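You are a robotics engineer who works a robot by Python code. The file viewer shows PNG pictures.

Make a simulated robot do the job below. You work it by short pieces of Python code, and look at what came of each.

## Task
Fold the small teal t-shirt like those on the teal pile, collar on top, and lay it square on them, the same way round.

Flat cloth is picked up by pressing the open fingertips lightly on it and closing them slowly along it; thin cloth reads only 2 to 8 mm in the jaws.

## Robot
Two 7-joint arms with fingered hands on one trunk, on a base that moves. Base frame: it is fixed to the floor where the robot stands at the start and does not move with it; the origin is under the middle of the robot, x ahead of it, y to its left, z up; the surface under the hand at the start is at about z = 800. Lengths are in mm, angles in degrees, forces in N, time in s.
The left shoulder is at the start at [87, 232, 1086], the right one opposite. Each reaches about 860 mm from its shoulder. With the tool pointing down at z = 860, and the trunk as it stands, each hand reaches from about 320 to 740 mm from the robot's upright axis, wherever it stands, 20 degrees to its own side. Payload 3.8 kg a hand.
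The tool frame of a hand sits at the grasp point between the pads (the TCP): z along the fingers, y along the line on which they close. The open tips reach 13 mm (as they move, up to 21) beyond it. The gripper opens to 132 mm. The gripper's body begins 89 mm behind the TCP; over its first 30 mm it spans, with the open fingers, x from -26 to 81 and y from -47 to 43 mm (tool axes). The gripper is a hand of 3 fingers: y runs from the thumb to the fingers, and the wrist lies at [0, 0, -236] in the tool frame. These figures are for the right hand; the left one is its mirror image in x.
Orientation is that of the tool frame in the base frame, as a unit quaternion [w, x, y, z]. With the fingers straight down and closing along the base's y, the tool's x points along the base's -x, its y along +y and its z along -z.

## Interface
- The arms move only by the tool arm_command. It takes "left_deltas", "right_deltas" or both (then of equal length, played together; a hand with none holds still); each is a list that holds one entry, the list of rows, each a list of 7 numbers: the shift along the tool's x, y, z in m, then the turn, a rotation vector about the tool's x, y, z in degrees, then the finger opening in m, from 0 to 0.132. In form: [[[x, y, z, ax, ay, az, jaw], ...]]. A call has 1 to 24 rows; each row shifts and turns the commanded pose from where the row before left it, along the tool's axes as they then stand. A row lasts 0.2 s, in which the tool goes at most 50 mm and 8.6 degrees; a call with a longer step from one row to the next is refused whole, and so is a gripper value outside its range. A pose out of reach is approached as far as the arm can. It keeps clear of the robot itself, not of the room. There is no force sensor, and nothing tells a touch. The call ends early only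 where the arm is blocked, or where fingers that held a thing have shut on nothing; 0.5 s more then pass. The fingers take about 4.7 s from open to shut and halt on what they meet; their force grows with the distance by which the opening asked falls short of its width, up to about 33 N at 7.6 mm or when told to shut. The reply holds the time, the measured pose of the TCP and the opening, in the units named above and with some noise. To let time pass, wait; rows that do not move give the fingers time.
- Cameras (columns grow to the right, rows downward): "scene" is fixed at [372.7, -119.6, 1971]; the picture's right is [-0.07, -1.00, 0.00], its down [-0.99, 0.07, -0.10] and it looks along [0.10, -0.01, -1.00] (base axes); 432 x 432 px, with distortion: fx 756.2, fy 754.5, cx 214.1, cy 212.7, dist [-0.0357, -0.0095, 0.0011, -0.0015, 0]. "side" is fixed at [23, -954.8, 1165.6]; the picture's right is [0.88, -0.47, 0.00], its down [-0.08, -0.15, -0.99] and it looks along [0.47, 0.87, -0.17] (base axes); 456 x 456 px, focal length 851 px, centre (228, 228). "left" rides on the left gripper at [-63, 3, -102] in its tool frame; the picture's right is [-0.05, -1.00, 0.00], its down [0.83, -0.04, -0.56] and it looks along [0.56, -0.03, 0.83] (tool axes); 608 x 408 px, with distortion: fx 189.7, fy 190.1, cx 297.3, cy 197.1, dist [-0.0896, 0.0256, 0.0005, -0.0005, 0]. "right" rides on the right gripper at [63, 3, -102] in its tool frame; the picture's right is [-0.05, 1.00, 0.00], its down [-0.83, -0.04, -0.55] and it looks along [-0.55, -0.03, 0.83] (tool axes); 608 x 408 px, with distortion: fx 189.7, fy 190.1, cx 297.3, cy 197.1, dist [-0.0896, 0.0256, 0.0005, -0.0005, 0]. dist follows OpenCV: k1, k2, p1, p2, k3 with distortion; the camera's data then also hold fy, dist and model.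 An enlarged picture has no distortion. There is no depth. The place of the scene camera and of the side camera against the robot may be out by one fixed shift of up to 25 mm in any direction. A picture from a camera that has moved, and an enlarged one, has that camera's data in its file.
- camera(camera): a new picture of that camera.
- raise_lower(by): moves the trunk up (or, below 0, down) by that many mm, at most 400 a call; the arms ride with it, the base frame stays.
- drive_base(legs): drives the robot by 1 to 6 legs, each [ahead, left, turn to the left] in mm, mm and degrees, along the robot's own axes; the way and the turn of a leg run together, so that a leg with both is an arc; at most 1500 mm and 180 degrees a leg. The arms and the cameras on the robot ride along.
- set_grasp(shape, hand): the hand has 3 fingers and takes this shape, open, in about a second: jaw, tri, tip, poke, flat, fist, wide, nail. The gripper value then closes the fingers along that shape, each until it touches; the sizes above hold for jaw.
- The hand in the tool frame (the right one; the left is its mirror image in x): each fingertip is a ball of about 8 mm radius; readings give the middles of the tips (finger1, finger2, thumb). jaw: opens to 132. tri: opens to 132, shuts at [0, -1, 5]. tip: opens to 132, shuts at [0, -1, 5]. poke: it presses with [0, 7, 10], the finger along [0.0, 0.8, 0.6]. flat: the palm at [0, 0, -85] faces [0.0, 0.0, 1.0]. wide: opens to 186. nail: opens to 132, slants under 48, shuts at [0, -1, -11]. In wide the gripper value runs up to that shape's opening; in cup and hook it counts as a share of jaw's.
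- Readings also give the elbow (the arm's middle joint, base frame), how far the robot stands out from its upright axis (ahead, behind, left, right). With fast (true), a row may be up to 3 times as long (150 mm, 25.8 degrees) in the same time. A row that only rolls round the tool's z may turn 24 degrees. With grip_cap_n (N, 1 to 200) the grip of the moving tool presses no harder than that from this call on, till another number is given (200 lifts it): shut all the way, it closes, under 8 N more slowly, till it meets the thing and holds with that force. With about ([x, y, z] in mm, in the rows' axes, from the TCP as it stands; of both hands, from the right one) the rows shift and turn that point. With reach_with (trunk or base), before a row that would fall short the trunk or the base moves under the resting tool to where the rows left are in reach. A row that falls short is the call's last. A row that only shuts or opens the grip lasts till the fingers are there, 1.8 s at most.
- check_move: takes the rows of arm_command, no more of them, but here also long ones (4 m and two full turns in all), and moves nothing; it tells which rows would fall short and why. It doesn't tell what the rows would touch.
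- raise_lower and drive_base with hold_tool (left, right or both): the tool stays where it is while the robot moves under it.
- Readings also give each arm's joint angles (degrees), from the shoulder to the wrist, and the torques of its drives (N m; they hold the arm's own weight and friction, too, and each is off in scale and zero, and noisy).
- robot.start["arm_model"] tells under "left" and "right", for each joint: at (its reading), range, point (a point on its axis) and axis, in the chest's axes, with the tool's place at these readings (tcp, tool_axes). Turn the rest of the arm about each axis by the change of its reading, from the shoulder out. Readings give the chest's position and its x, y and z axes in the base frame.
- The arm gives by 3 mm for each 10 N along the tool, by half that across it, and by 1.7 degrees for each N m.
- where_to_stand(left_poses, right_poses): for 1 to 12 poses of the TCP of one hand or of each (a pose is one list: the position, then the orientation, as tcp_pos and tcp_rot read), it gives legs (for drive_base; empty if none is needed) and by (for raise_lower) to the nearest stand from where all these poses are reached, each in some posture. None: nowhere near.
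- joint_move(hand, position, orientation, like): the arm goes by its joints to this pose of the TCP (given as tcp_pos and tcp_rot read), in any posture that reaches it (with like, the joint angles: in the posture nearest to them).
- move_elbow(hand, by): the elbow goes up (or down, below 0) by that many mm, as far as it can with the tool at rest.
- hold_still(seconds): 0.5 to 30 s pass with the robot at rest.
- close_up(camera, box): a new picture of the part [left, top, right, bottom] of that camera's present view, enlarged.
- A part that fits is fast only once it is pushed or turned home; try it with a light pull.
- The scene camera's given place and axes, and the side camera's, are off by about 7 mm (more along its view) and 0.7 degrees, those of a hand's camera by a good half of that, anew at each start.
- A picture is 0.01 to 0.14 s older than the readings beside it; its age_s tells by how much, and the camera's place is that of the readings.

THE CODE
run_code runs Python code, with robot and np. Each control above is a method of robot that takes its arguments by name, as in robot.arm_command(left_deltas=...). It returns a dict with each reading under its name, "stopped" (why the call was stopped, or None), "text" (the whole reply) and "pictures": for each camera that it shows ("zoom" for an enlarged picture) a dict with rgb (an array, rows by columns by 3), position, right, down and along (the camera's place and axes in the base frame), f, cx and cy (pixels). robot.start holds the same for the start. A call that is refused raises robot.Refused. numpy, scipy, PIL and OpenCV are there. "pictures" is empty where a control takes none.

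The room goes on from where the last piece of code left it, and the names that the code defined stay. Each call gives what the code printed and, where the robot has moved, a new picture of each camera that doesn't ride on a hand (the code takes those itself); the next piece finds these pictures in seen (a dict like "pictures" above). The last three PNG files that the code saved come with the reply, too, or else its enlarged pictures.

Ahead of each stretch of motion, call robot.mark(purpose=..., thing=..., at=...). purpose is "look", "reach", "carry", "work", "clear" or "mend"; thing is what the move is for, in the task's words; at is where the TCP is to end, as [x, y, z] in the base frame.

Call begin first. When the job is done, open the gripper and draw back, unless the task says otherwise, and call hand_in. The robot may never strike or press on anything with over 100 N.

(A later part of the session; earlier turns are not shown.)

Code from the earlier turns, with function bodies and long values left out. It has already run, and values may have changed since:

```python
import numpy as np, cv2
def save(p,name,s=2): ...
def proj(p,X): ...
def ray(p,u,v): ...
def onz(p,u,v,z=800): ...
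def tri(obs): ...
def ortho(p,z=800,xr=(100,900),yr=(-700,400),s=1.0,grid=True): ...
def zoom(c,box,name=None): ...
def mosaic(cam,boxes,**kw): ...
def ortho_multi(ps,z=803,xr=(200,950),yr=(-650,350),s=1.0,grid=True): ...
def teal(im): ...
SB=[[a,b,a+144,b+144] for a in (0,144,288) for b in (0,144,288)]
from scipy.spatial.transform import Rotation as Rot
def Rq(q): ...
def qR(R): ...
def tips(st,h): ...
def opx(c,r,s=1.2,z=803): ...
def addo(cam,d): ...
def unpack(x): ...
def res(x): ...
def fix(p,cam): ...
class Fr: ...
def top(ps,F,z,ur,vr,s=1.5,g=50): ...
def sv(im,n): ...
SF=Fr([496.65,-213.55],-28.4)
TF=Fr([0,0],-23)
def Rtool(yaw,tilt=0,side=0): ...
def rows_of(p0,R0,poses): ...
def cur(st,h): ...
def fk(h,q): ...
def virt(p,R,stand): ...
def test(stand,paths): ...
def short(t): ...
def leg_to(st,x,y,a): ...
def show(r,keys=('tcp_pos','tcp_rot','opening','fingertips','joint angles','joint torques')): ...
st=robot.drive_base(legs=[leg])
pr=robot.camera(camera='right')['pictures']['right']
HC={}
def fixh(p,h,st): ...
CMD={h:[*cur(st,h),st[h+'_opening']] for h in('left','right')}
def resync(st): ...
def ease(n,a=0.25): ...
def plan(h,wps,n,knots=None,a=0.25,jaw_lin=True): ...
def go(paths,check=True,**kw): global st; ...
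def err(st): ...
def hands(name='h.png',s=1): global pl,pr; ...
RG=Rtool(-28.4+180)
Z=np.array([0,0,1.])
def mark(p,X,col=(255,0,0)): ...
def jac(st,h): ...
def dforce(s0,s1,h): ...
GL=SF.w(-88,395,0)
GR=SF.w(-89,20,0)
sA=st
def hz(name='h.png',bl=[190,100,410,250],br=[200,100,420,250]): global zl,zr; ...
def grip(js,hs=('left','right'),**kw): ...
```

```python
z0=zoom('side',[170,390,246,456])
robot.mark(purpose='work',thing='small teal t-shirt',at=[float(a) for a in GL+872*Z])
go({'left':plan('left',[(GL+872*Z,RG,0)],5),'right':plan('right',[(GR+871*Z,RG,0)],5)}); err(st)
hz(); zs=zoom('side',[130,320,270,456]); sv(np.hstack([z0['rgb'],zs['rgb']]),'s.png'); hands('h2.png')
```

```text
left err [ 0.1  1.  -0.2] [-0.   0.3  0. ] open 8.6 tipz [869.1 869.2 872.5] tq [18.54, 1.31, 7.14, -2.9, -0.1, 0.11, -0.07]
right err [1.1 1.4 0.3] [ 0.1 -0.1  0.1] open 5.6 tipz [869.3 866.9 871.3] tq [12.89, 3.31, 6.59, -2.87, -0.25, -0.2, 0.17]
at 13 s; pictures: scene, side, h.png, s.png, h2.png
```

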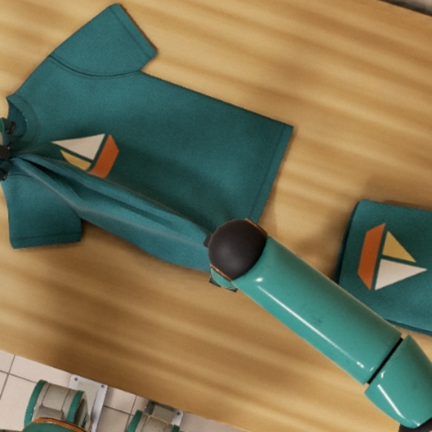

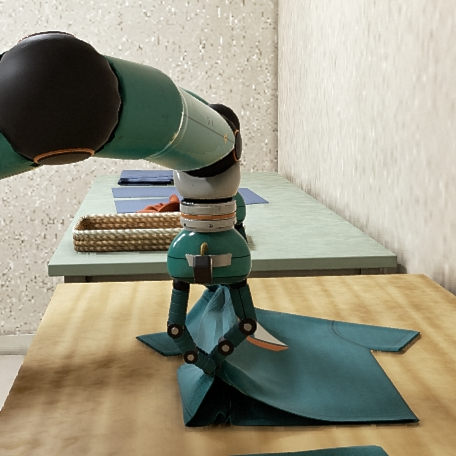

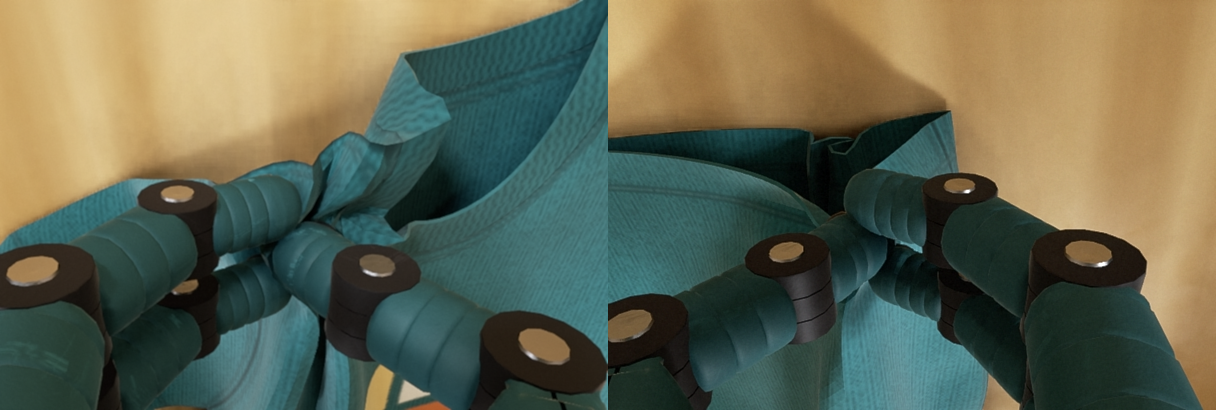

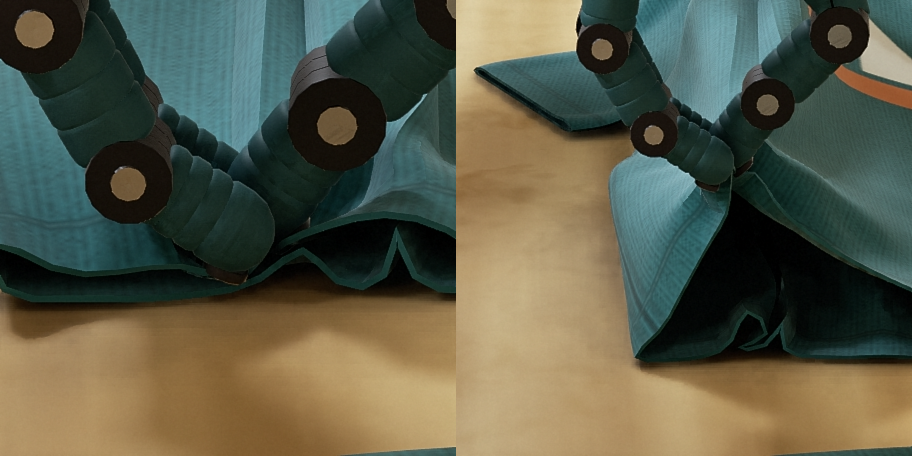

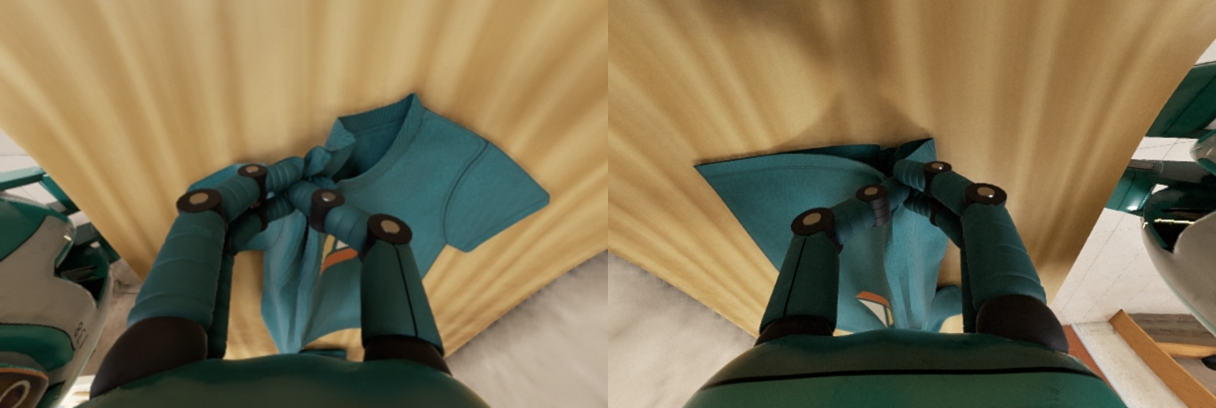

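```python
def gam(im,g=0.5): return (255*(im/255.)**g).astype(np.uint8)
z1=zoom('side',[175,360,251,436]); z2=zoom('right',[250,110,370,190]); z3=zoom('left',[250,110,370,190])
sv(gam(z1['rgb'],0.45),'a.png'); sv(np.hstack([gam(z3['rgb'],0.6),gam(z2['rgb'],0.5)]),'b.png')
```

```text
at 13 s; pictures: a.png, b.png
```

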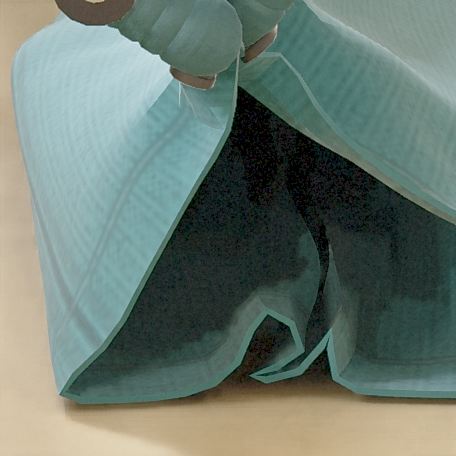

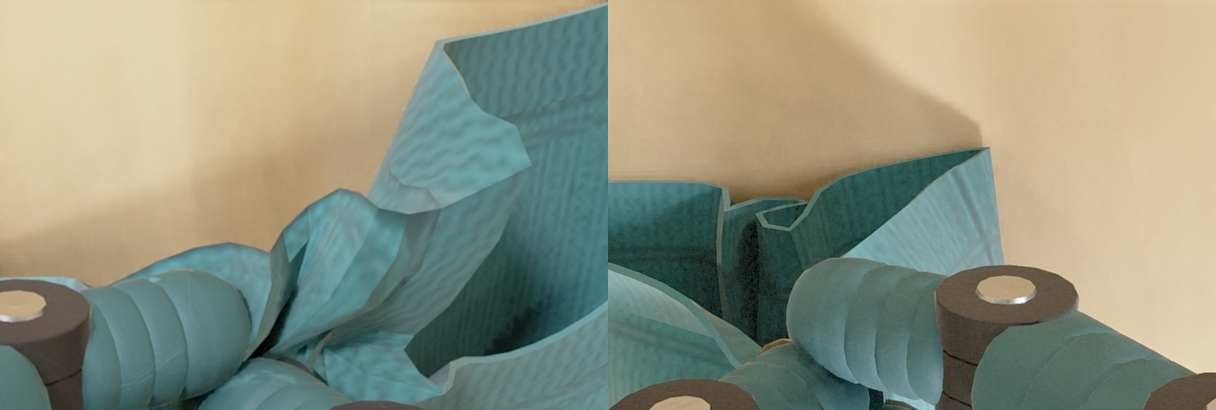

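```python
HC['right']=(HC['right'][0]*np.array([1,1,0]),HC['right'][1])
fz1=fix(z1,'side'); fz2=fixh(z2,'right',st)
X_,e=tri([(fz1,62,397),(fz2,382,149)]); print(SF.l(X_),e, SF.l(onz(fz1,62,397,802)),SF.l(onz(fz2,382,149,802)))
print(SF.l(np.array(st['right_tcp_pos'])),SF.l(np.array(st['left_tcp_pos'])))
def scene_top(F,z,ur,vr,s=1.5,g=50,name='t.png'):
    ps=[robot.camera(camera='scene')['pictures']['scene']]+[zoom('scene',b) for b in SB]
    im=top([fix(p,'scene') for p in ps],F,z,ur,vr,s,g); sv(im,name); return im
scene_top(SF,803,(-300,300),(-120,500));
```

```text
[-115.56618902    9.6679215   800.77798668] [np.float64(1.7), np.float64(1.7)] [-113.66145387    6.20418048  802.        ] [-117.11474681    9.35785161  802.        ]
[-88.68777118  21.7904622  871.3       ] [-88.41476028 395.95107673 871.8       ]
at 13 s; pictures: t.png
```

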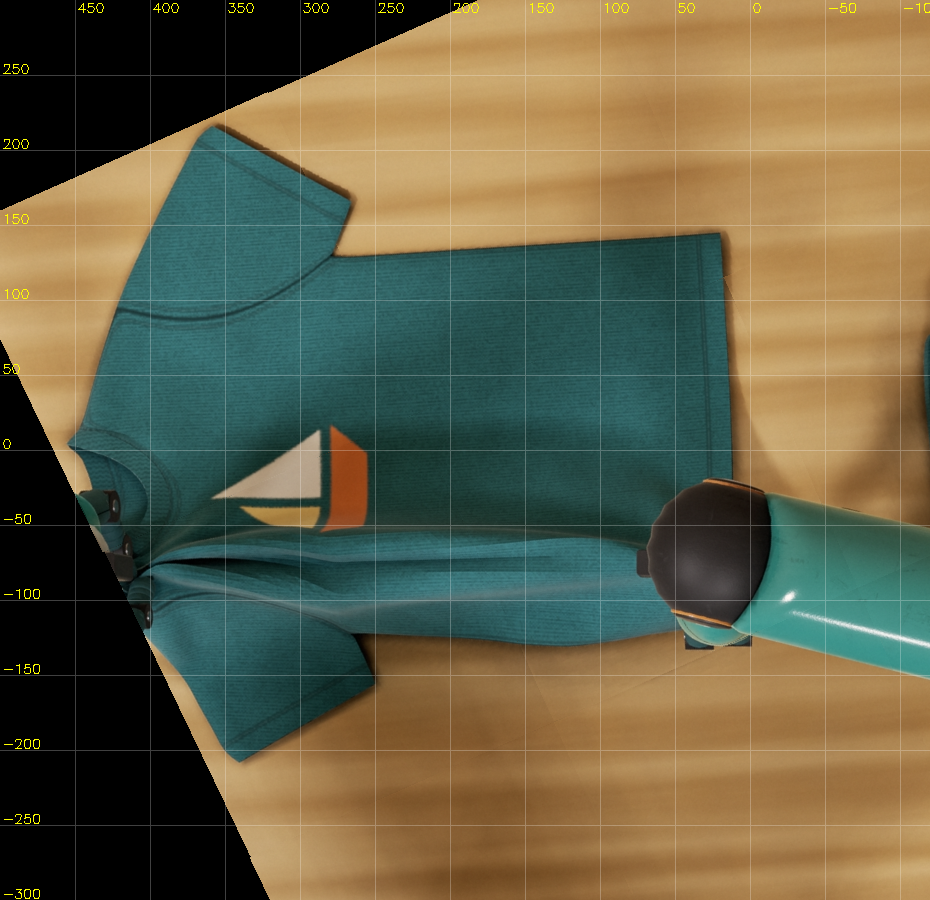

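```python
RS=Rtool(-28.4+90)
robot.mark(purpose='mend',thing='small teal t-shirt',at=[float(a) for a in SF.w(-110,36,811)])
p=plan('right',[(SF.w(-70,20,856),RG,0),(SF.w(-57,20,826),RG,0)],5)
p+=[(p[-1][0],RG,30)]
go({'right':p}); 
go({'right':plan('right',[(SF.w(-65,22,852),RG*Rot.from_euler('z',15,degrees=True),30),(SF.w(-100,32,852),RG*Rot.from_euler('z',70,degrees=True),30),(SF.w(-110,36,838),RS,30)],14,knots=[0,0.17,0.78,1],a=0.15)})
err(st); hz(); zs=zoom('side',[130,350,240,456],'s.png')
```

```text
left err [ 0.1  0.7 -0.5] [-0.   0.3  0. ] open 8.2 tipz [868.8 868.9 872.2] tq [18.92, 1.1, 7.4, -2.19, -0.15, -0.06, 0.01]
right err [1.2 1.2 0.7] [-0.1 -0.2 -0.2] open 30.0 tipz [832.7 834.7 834.7] tq [12.16, 2.87, 6.25, -2.55, -0.32, -0.02, 0.24]
at 18 s; pictures: scene, side, h.png, s.png
```

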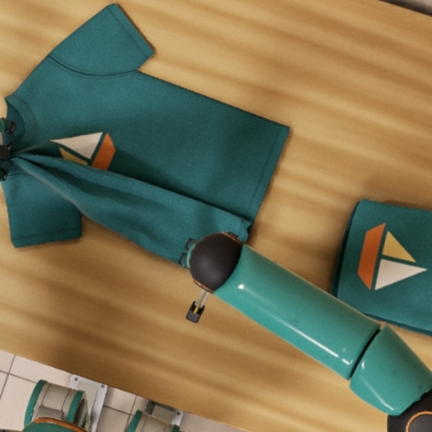

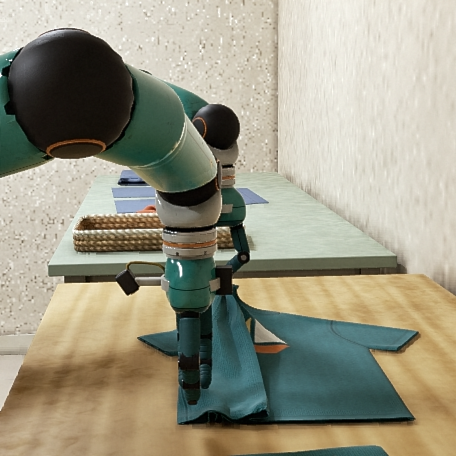

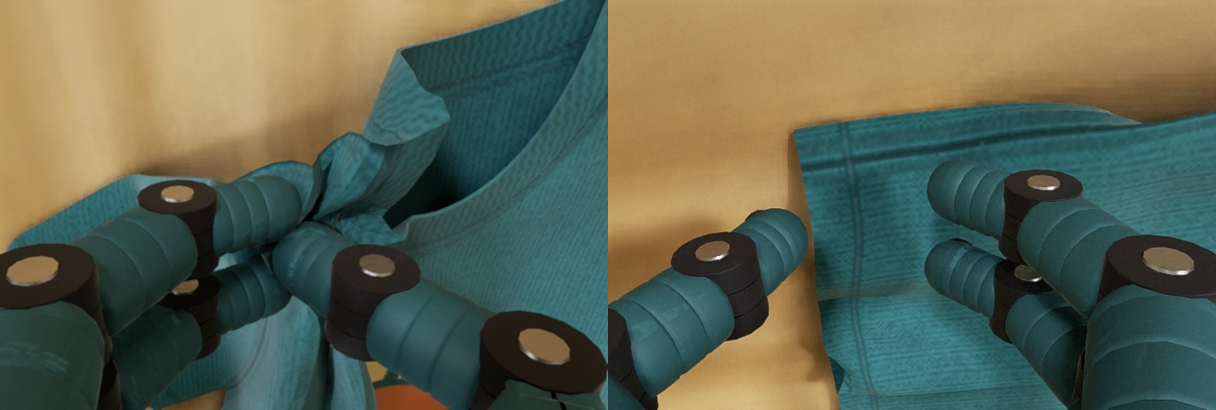

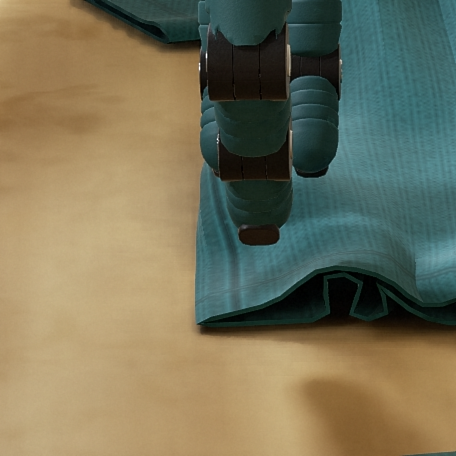

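```python
fzr=fixh(zr,'right',st); fzs=fix(zs,'side')
for uv in [(796-608,129),(900-608,112),(1000-608,104),(1080-608,104),(815-608,290)]: print(SF.l(onz(fzr,*uv,802)).round(1))
print('side',SF.l(onz(fzs,197,323,802)).round(1), tri([(fzs,197,323),(fzr,188,129)]))
print(SF.l(tips(st,'right')).round(1))
```

```text
[-130.    17.2  802. ]
[-133.1   46.9  802. ]
[-133.8   74.7  802. ]
[-132.5   96.9  802. ]
[-72.7  15.6 802. ]
side [-122.7   12.4  802. ] (array([ 394.03187211, -138.6559372 ,  799.01957951]), [np.float64(3.0), np.float64(3.0)])
[[-121.6   61.9  832.7]
 [ -98.    60.3  834.7]
 [-108.3   13.7  834.7]]
at 18 s; pictures: none, as the robot has not moved
```

```python
T=tips(st,'right'); T2=T.copy(); T2[:,2]=803
a=mark(fzr,np.r_[T,T2]); b=mark(fzs,np.r_[T,T2]); c=mark(zr,np.r_[T,T2])
sv(np.hstack([a,c,b[:410]]),'a.png'); print(HC)
```

```text
{'left': (array([-1.21136617, -0.75402736,  0.59632983]), array([ 0.00604145, -0.09487106, -0.55221423])), 'right': (array([ 1.6966641 ,  0.82166478, -0.        ]), array([-0.26551539, -0.20628208,  0.31083221]))}
at 18 s; pictures: a.png
```

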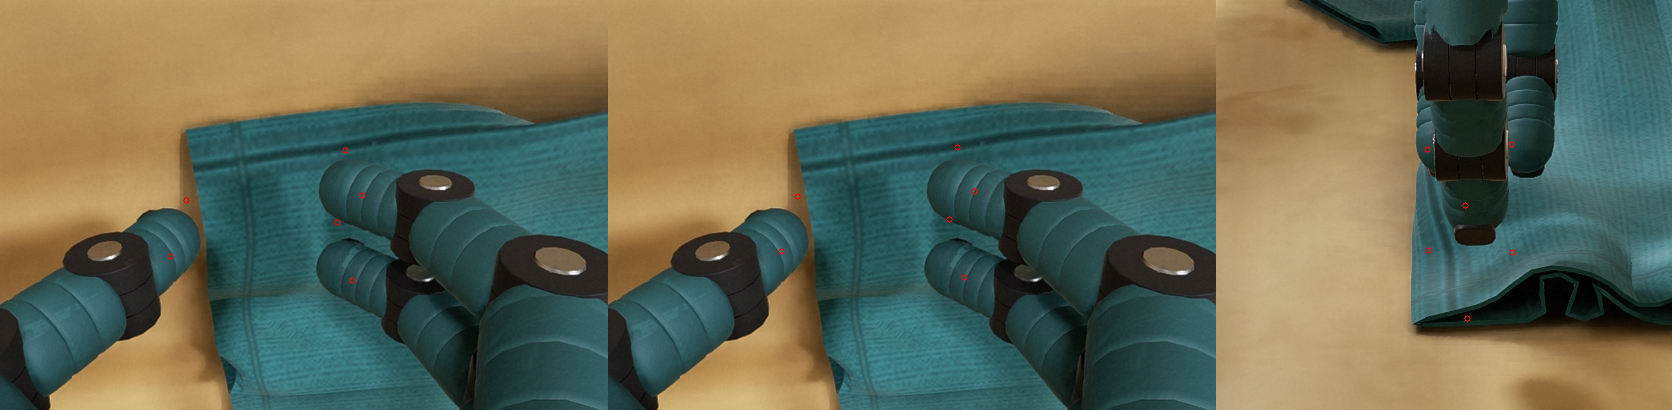

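```python
HC['right']=(HC['right'][0]+np.array([-3.0,0,0]),HC['right'][1])
G=SF.w(-120,45,0)
go({'right':plan('right',[(G+824*Z,RS,30),(G+810*Z,RS,30)],5)}); err(st)
go({'right':[(G+z*Z,RS,j) for z,j in ((810,24),(810,18),(809.5,12),(809,0),(809,0),(809,0))]},check=False); err(st); print(st['right_fingertips'])
hz(); zs=zoom('side',[130,370,220,456],'s.png')
```

```text
left err [-0.2  0.9 -0.4] [-0.   0.3  0. ] open 8.2 tipz [868.9 869.  872.3] tq [17.98, 0.9, 7.19, -2.22, -0.11, -0.05, -0.01]
right err [1.5 1.5 2.7] [ 0.1 -0.3 -0.2] open 30.4 tipz [807.1 808.6 808.7] tq [11.08, 2.04, 4.93, -2.35, -0.18, 0.07, 0.24]
left err [-0.   0.8 -0.6] [-0.   0.3  0. ] open 8.2 tipz [868.7 868.8 872.1] tq [18.57, 1.03, 7.47, -2.27, -0.14, -0.04, 0.0]
right err [1.3 1.4 1.4] [-0.1 -0.2 -0.2] open 9.2 tipz [807.1 807.6 811.5] tq [12.12, 2.6, 5.46, -2.09, -0.16, -0.12, 0.21]
[[11.5, 8.0, 3.3], [-12.5, 6.0, 2.9], [0.4, -3.9, -1.1]]
at 22 s; pictures: scene, side, h.png, s.png
```

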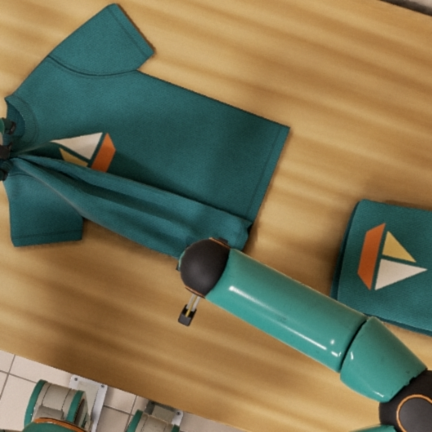

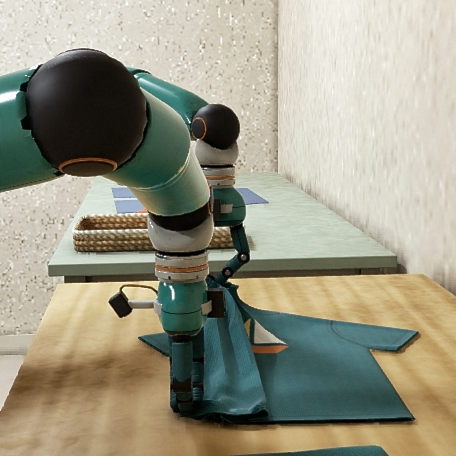

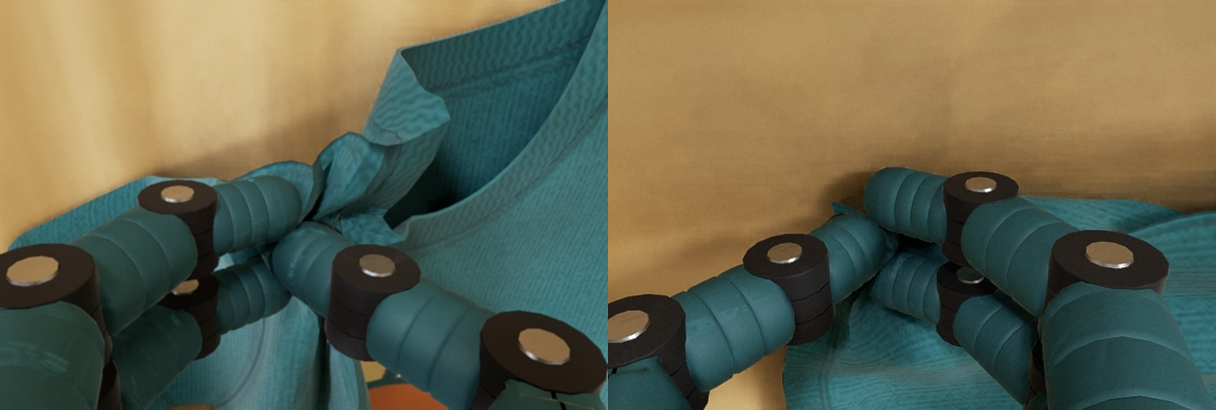

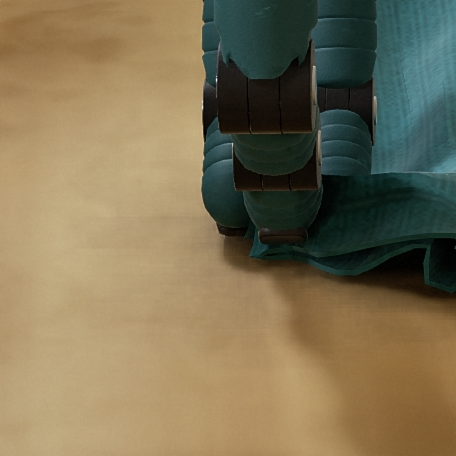

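```python
def RL(tl=0,ang=-23): return Rtool(ang+180,-tl)        # closing across the shirt, tips tilted away from robot by tl
def RR(tl=0,ang=-23): return Rtool(ang+90,0,-tl)       # closing along the shirt
print(RL(20).apply([0,0,1]),RR(20).apply([0,0,1]))
print(TF.l(CMD['left'][0]),TF.l(CMD['right'][0]))
def chk(paths):
    args={h+'_deltas':[rows_of(CMD[h][0],CMD[h][1],ps)] for h,ps in paths.items()}
    return short(robot.check_move(**args)['text'])
for tl in (0,15,30):
    Lw=[(TF.w(430,375,1000),RL(tl/2),0),(TF.w(295,365,1145),RL(tl),0),(TF.w(480,365,980),RL(15),0),(TF.w(658,365,820),RL(10),0)]
    Rw=[(TF.w(420,13,1065),RR(tl/2),0),(TF.w(295,3,1220),RR(tl),0),(TF.w(485,3,1055),RR(15),0),(TF.w(710,3,860),RR(15),0)]
    print(tl,chk({'left':Lw,'right':Rw}))
```

```text
[ 0.3148312  -0.13363792 -0.93969262] [ 0.3148312  -0.13363792 -0.93969262]
[490.17269883 399.0113111  872.        ] [425.3768063   53.57608951 809.        ]
0 every row is in reach
15 every row is in reach
30 every row is in reach
at 22 s; pictures: scene, side
```

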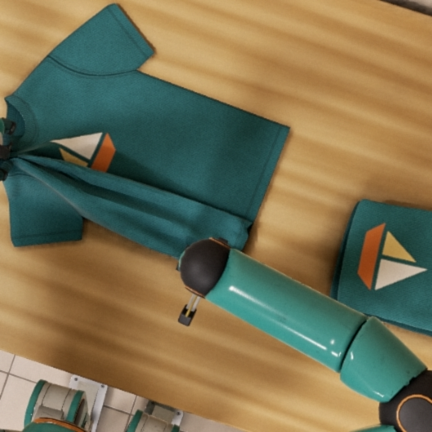

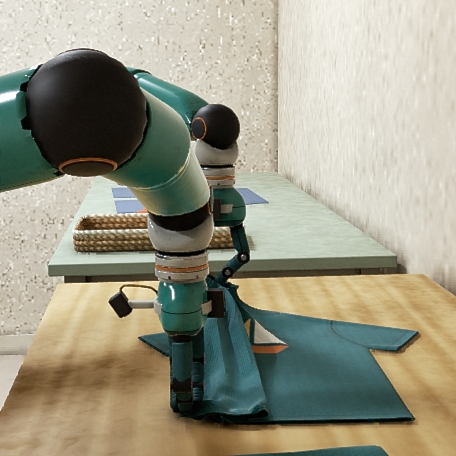

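```python
robot.mark(purpose='work',thing='small teal t-shirt',at=[float(a) for a in TF.w(295,365,1145)])
go({'left':plan('left',[(TF.w(475,392,905),RL(0,-27),0),(TF.w(420,378,1005),RL(7,-24),0)],11,knots=[0,0.45,1]),
    'right':plan('right',[(TF.w(425,38,915),RR(0,-27),0),(TF.w(410,18,1075),RR(7,-24),0)],11,knots=[0,0.45,1])})
err(st); hands()
```

```text
left err [-0.1  0.8 -0.3] [ 0.   0.2 -0.2] open 8.2 tipz [1001.3 1001.3 1006.2] tq [14.08, -1.57, 6.09, -3.69, -0.26, 0.14, -0.05]
right err [0.6 1.3 0.3] [ 0.3 -0.1  0.2] open 8.9 tipz [1070.6 1073.9 1076.4] tq [9.62, 0.04, 5.15, -4.47, -0.51, -0.29, 0.26]
at 24 s; pictures: scene, side, h.png
```

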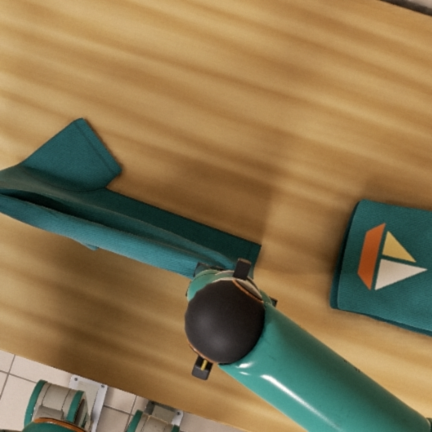

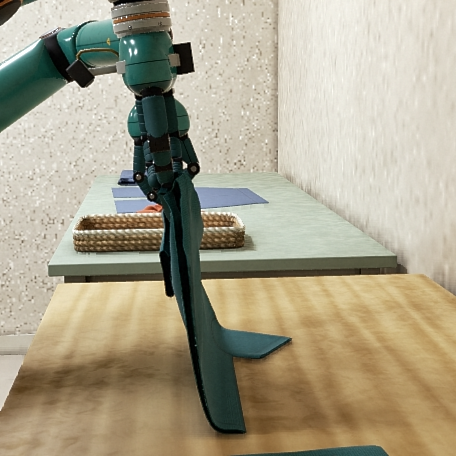

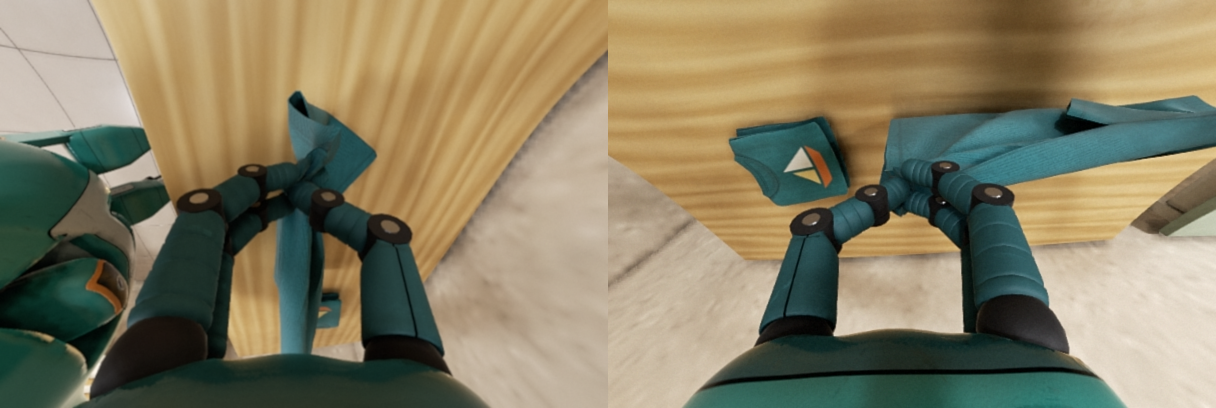

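```python
go({'left':plan('left',[(TF.w(370,372,1095),RL(11),0),(TF.w(295,368,1148),RL(15),0)],9,knots=[0,0.5,1],a=0.4),
    'right':plan('right',[(TF.w(365,11,1166),RR(11),0),(TF.w(295,6,1220),RR(15),0)],9,knots=[0,0.5,1],a=0.4)})
err(st); hands()
```

```text
left err [0.9 0.8 0. ] [-0.3  0.2 -0.2] open 6.9 tipz [1143.8 1143.8 1149.3] tq [8.69, -3.33, 3.34, -5.66, -0.35, 0.26, -0.03]
right err [0.4 1.4 0. ] [ 0.1  0.2 -0.1] open 8.9 tipz [1213.8 1220.4 1221. ] tq [6.49, -2.01, 3.6, -5.5, -0.51, -0.42, 0.2]
at 28 s; pictures: scene, side, h.png
```

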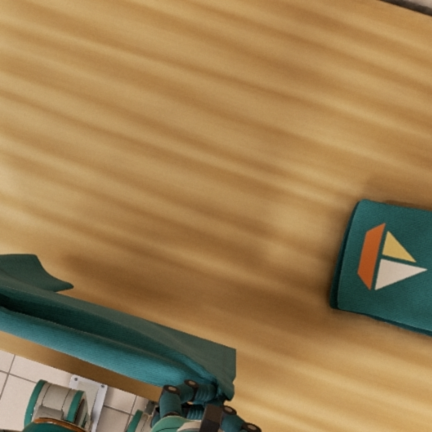

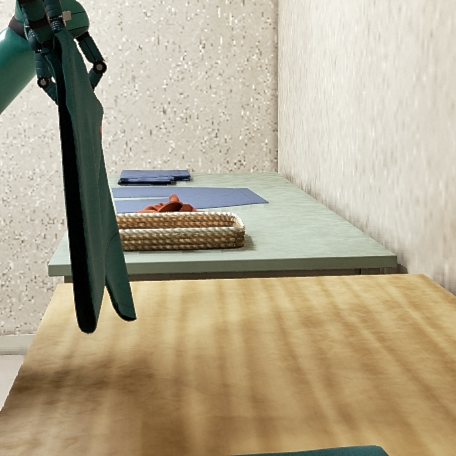

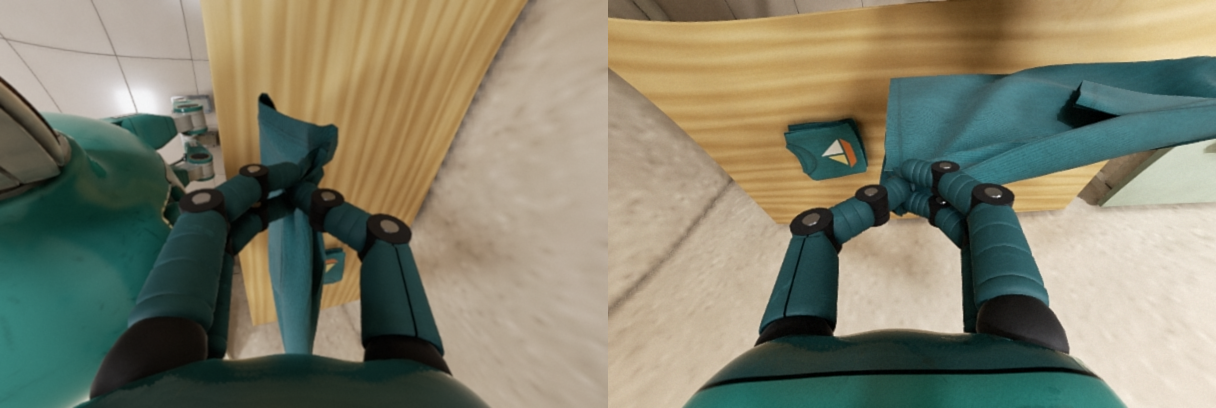

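```python
za=zoom('side',[40,230,170,360]); zb=zoom('scene',[0,225,110,335]); zc=zoom('left',[220,70,380,200])
sv(np.hstack([gam(za['rgb'][:432],0.7),gam(zb['rgb'],0.7)]),'a.png'); sv(gam(zc['rgb'],0.7),'b.png')
```

```text
at 29 s; pictures: a.png, b.png
```

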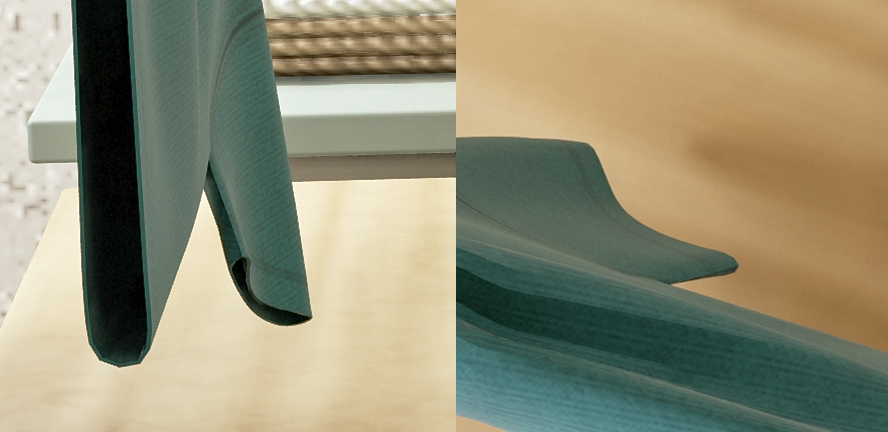

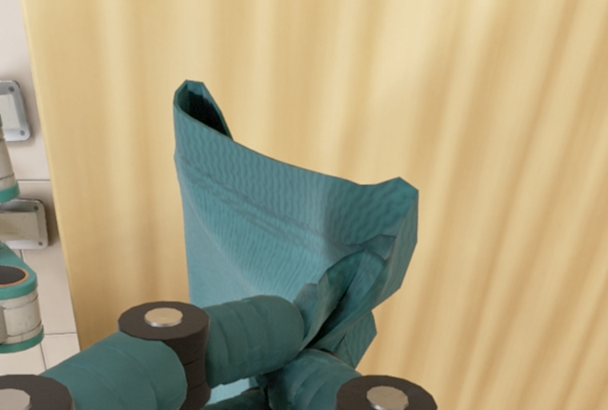

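```python
fa=fix(za,'side'); fb=fix(zb,'scene'); sc=fix(seen['scene'],'scene')
for o in ([(fa,311,318),(fb,588-456,143)],[(fa,240,260),(fb,738-456,265)],[(fa,118,366),(sc,236,349)]):
    X_,e=tri(o); print(TF.l(X_).round(1),e)
```

```text
[358.5 310.7 840. ] [np.float64(0.0), np.float64(0.0)]
[335.4 232.8 885.3] [np.float64(0.3), np.float64(0.3)]
[324.7 -13.6 917.8] [np.float64(11.6), np.float64(11.6)]
at 29 s; pictures: none, as the robot has not moved
```

```python
za2=zoom('side',[40,230,170,360]); sv(np.hstack([gam(za['rgb'],0.7),gam(za2['rgb'],0.7)]),'a.png')
print(st['left_joint angles'],st['right_joint angles'],st['left_elbow'],st['right_elbow'],st['chest position'])
Lw=[(TF.w(268,368,1112),RL(15),0),(TF.w(345,368,1092),RL(15),0),(TF.w(500,368,960),RL(15),0),(TF.w(675,368,820),RL(10),0)]
Rw=[(TF.w(268,6,1184),RR(15),0),(TF.w(345,6,1164),RR(15),0),(TF.w(510,6,1030),RR(15),0),(TF.w(725,6,860),RR(18),0)]
print(chk({'left':Lw,'right':Rw}))
```

```text
[159.0, 86.7, -69.2, 126.1, -47.7, 106.3, 81.6] [164.8, 75.5, -67.8, 110.9, 134.5, -114.2, -6.4] [436.0, 514.0, 1259.9] [105.9, -319.0, 1301.0] [91.8, 147.0, 1068.2]
every row is in reach
at 29 s; pictures: scene, side, a.png
```

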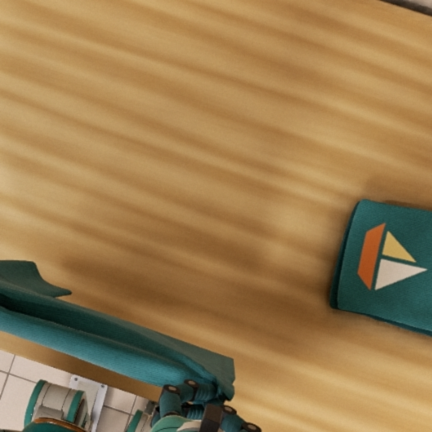

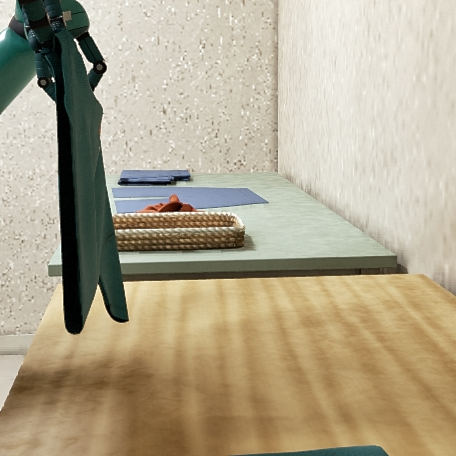

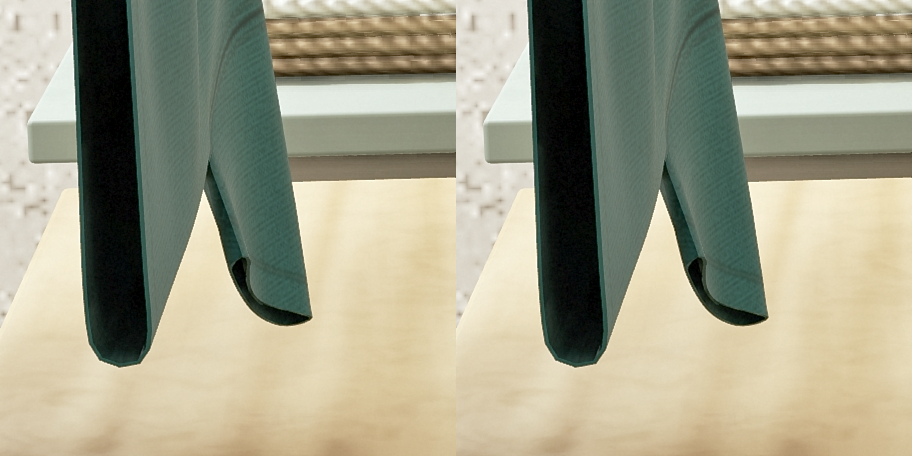

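```python
robot.mark(purpose='work',thing='small teal t-shirt',at=[float(a) for a in TF.w(665,368,820)])
Lw=[(TF.w(274,368,1108),RL(15),0),(TF.w(345,368,1090),RL(15),0),(TF.w(430,368,1035),RL(15),0)]
Rw=[(TF.w(274,6,1180),RR(15),0),(TF.w(345,6,1162),RR(15),0),(TF.w(432,6,1106),RR(15),0)]
k=[0,0.28,0.6,1]
go({'left':plan('left',Lw,13,knots=k),'right':plan('right',Rw,13,knots=k)})
err(st); hands()
```

```text
left err [ 0.2  0.6 -0.6] [-0.3  0.1  0. ] open 6.9 tipz [1030.3 1030.2 1035.7] tq [14.35, -0.18, 6.27, -3.84, -0.46, 0.14, 0.06]
right err [ 0.8  1.4 -0.5] [-0.3 -0.1 -0.1] open 8.9 tipz [1099.4 1106.  1106.4] tq [10.15, 1.23, 5.85, -4.38, -0.59, -0.29, 0.26]
at 33 s; pictures: scene, side, h.png
```

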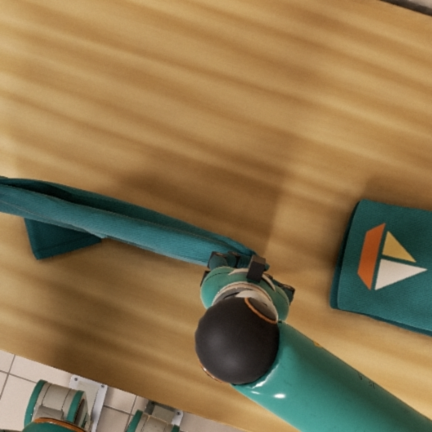

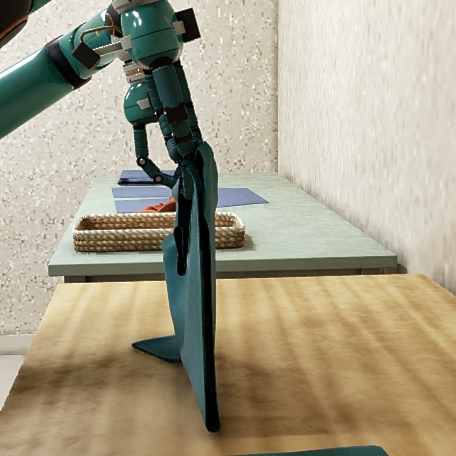

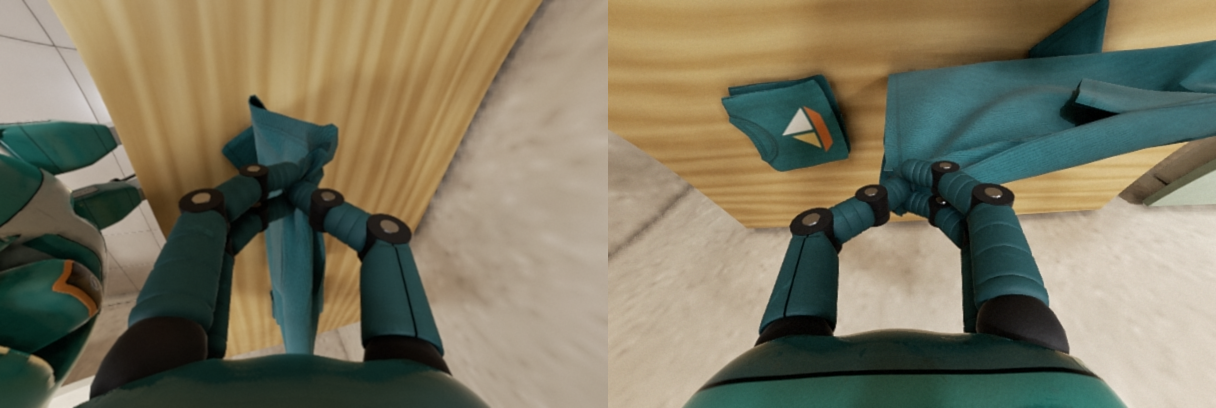

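```python
sc=fix(seen['scene'],'scene'); sd=fix(seen['side'],'side'); fr=fixh(pr,'right',st)
print('sleeve tip',TF.l(onz(sc,37,260,802)).round(1),'cuff low',TF.l(onz(sc,103,240,802)).round(1))
X_,e=tri([(sd,213,432),(fr,890-608,74)]); print(TF.l(X_).round(1),e)
sv(gam(zoom('side',[120,300,276,456])['rgb'],0.7),'a.png')
```

```text
sleeve tip [361.  315.4 802. ] cuff low [422.6 229.  802. ]
[452.3 -12.8 804.4] [np.float64(4.6), np.float64(4.6)]
at 34 s; pictures: a.png
```

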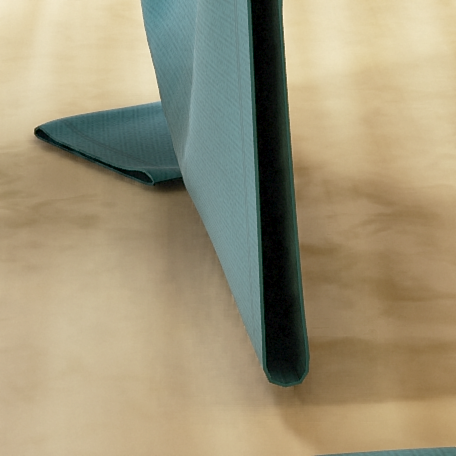

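```python
Lw=[(TF.w(475,368,1015),RL(15),0),(TF.w(598,368,932),RL(15),0),(TF.w(704,368,826),RL(14),0)]
Rw=[(TF.w(477,6,1084),RR(15),0),(TF.w(606,6,995),RR(16),0),(TF.w(735,6,862),RR(20),0)]
k=[0,0.15,0.56,1]
go({'left':plan('left',Lw,14,knots=k),'right':plan('right',Rw,14,knots=k)})
err(st); hands(); scene_top(TF,806,(300,850),(-120,480));
```

```text
left err [-0.2  0.7 -1.1] [-0.2  0.2 -0. ] open 6.9 tipz [820.8 820.8 826.1] tq [25.36, 4.32, 5.76, -1.95, -0.46, -0.21, -0.01]
right err [1.1 1.8 0.1] [-0.2 -0.1 -0. ] open 8.9 tipz [855.1 863.7 863. ] tq [18.22, 6.51, 5.23, -2.62, -0.69, 0.18, 0.27]
at 37 s; pictures: scene, side, h.png, t.png
```

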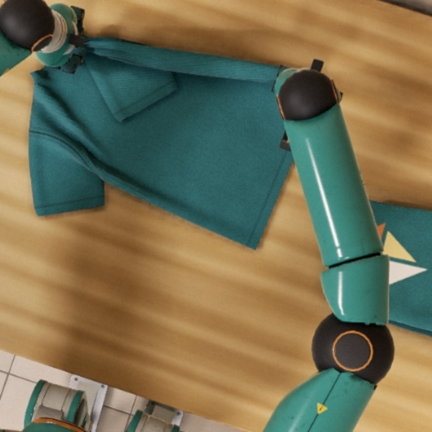

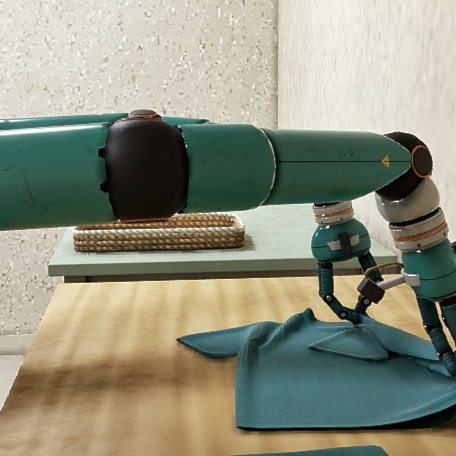

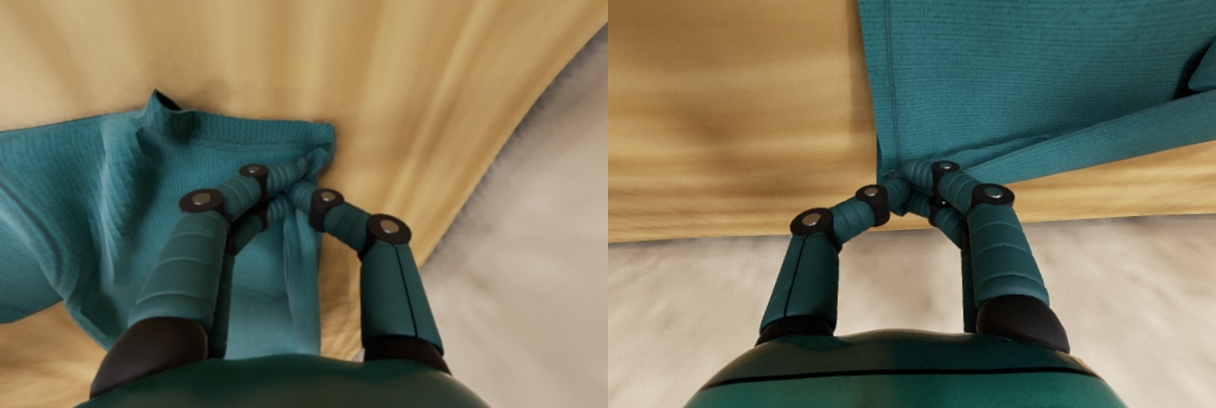

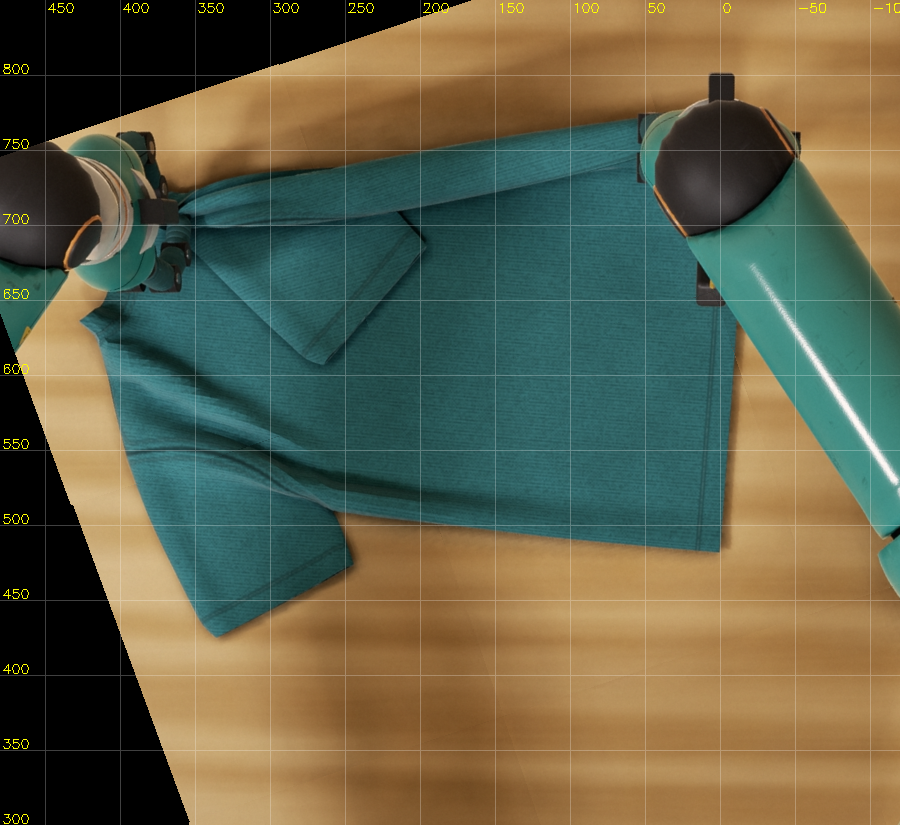

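```python
za=zoom('side',[170,285,341,456]); zb=zoom('scene',[10,10,210,210]); zd=zoom('side',[300,300,456,456])
save(np.hstack([gam(za['rgb'][:432],0.8),gam(zd['rgb'][:432],0.8)]),'a.png',1); save(gam(zb['rgb'],0.8),'b.png',2)
zc=zoom('left',[60,60,400,380]); save(gam(zc['rgb'],0.8),'c.png',2)
```

```text
at 37 s; pictures: a.png, b.png, c.png
```

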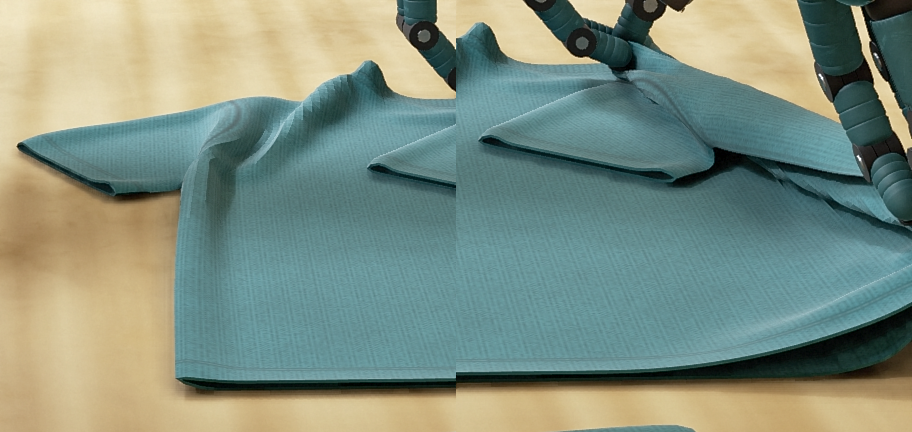

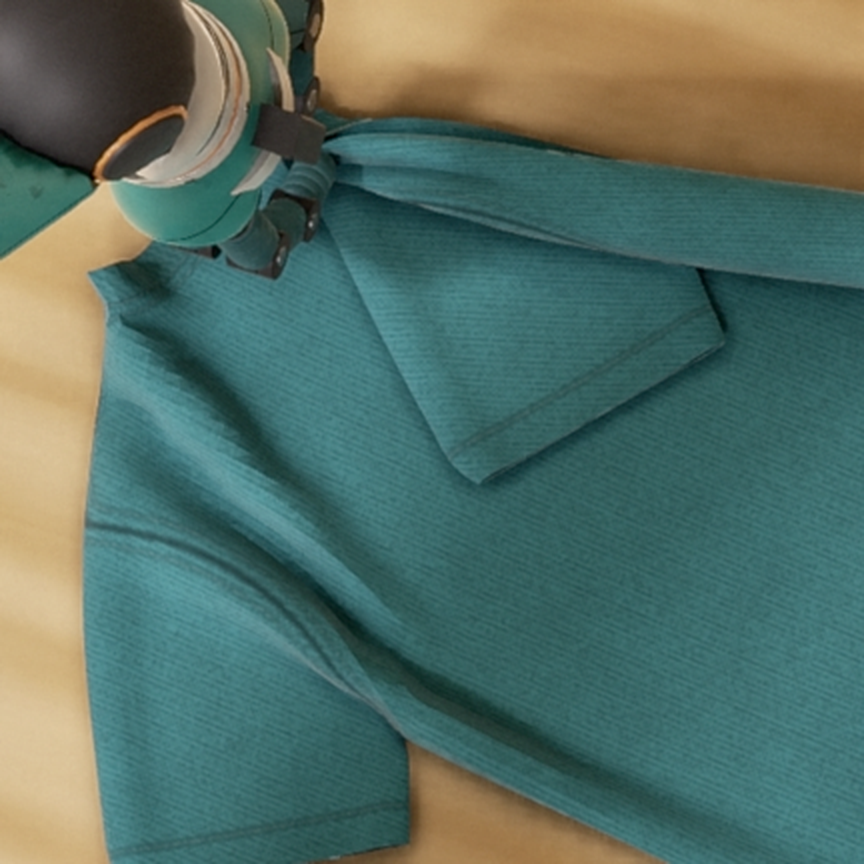

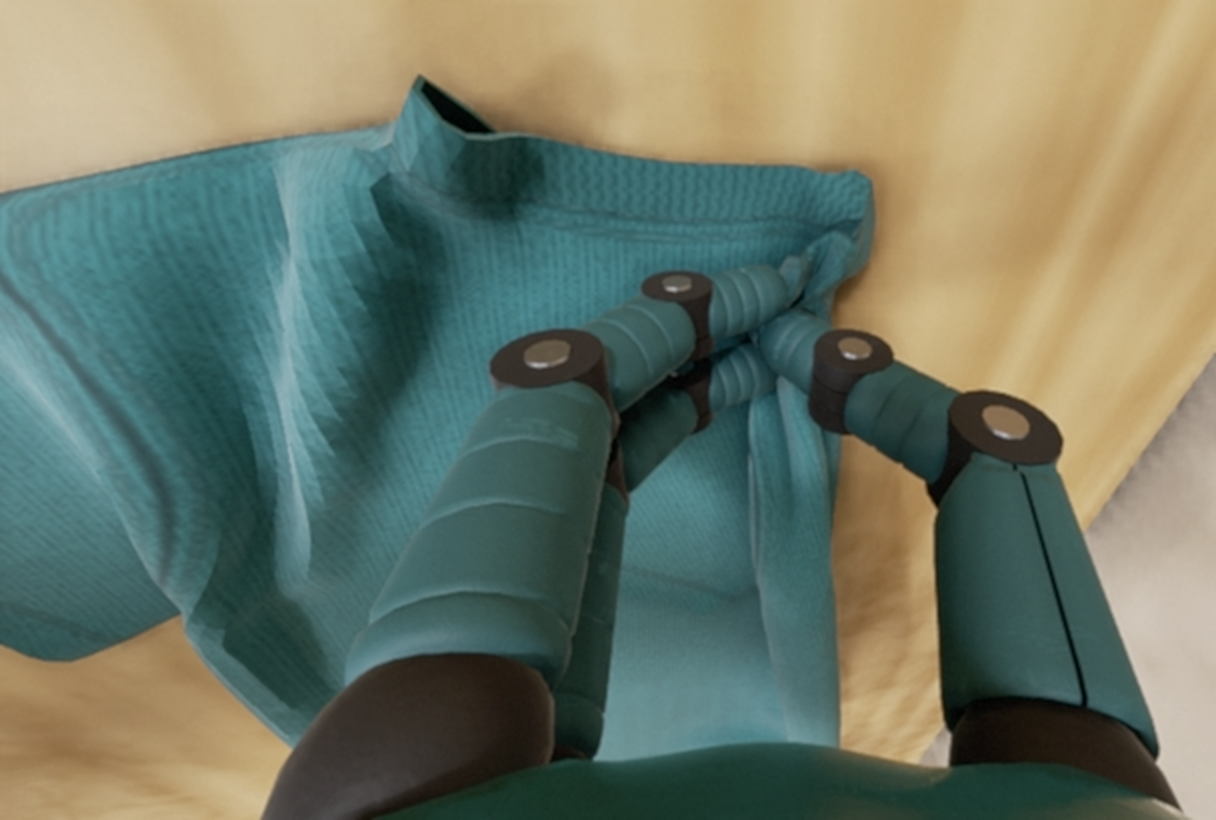

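```python
robot.mark(purpose='reach',thing='sleeve of the small teal t-shirt',at=[float(a) for a in TF.w(632,282,822)])
go({'left':[(TF.w(704,368,826),RL(14),20),(TF.w(704,368,826),RL(14),32)]},check=False)
RC=Rtool(205)
go({'left':plan('left',[(TF.w(698,364,868),RL(10,-15),32),(TF.w(636,288,872),RC,30)],9,knots=[0,0.33,1])})
err(st); print(st['left_joint angles']); hands(); scene_top(TF,808,(380,850),(-60,480),s=1.8);
```

```text
left err [-0.3  0.9 -0.8] [-0.2 -0.3 -0. ] open 30.4 tipz [866.3 866.3 867.4] tq [26.92, 4.14, 6.3, -2.24, 0.03, -0.07, -0.01]
right err [1.2 1.8 0. ] [-0.2  0.1 -0. ] open 8.9 tipz [855.  863.6 862.9] tq [18.19, 5.7, 5.59, -2.47, -0.42, 0.21, 0.23]
[120.8, 41.0, -86.5, 55.7, -77.6, 86.9, 88.0]
at 41 s; pictures: scene, side, h.png, t.png
```

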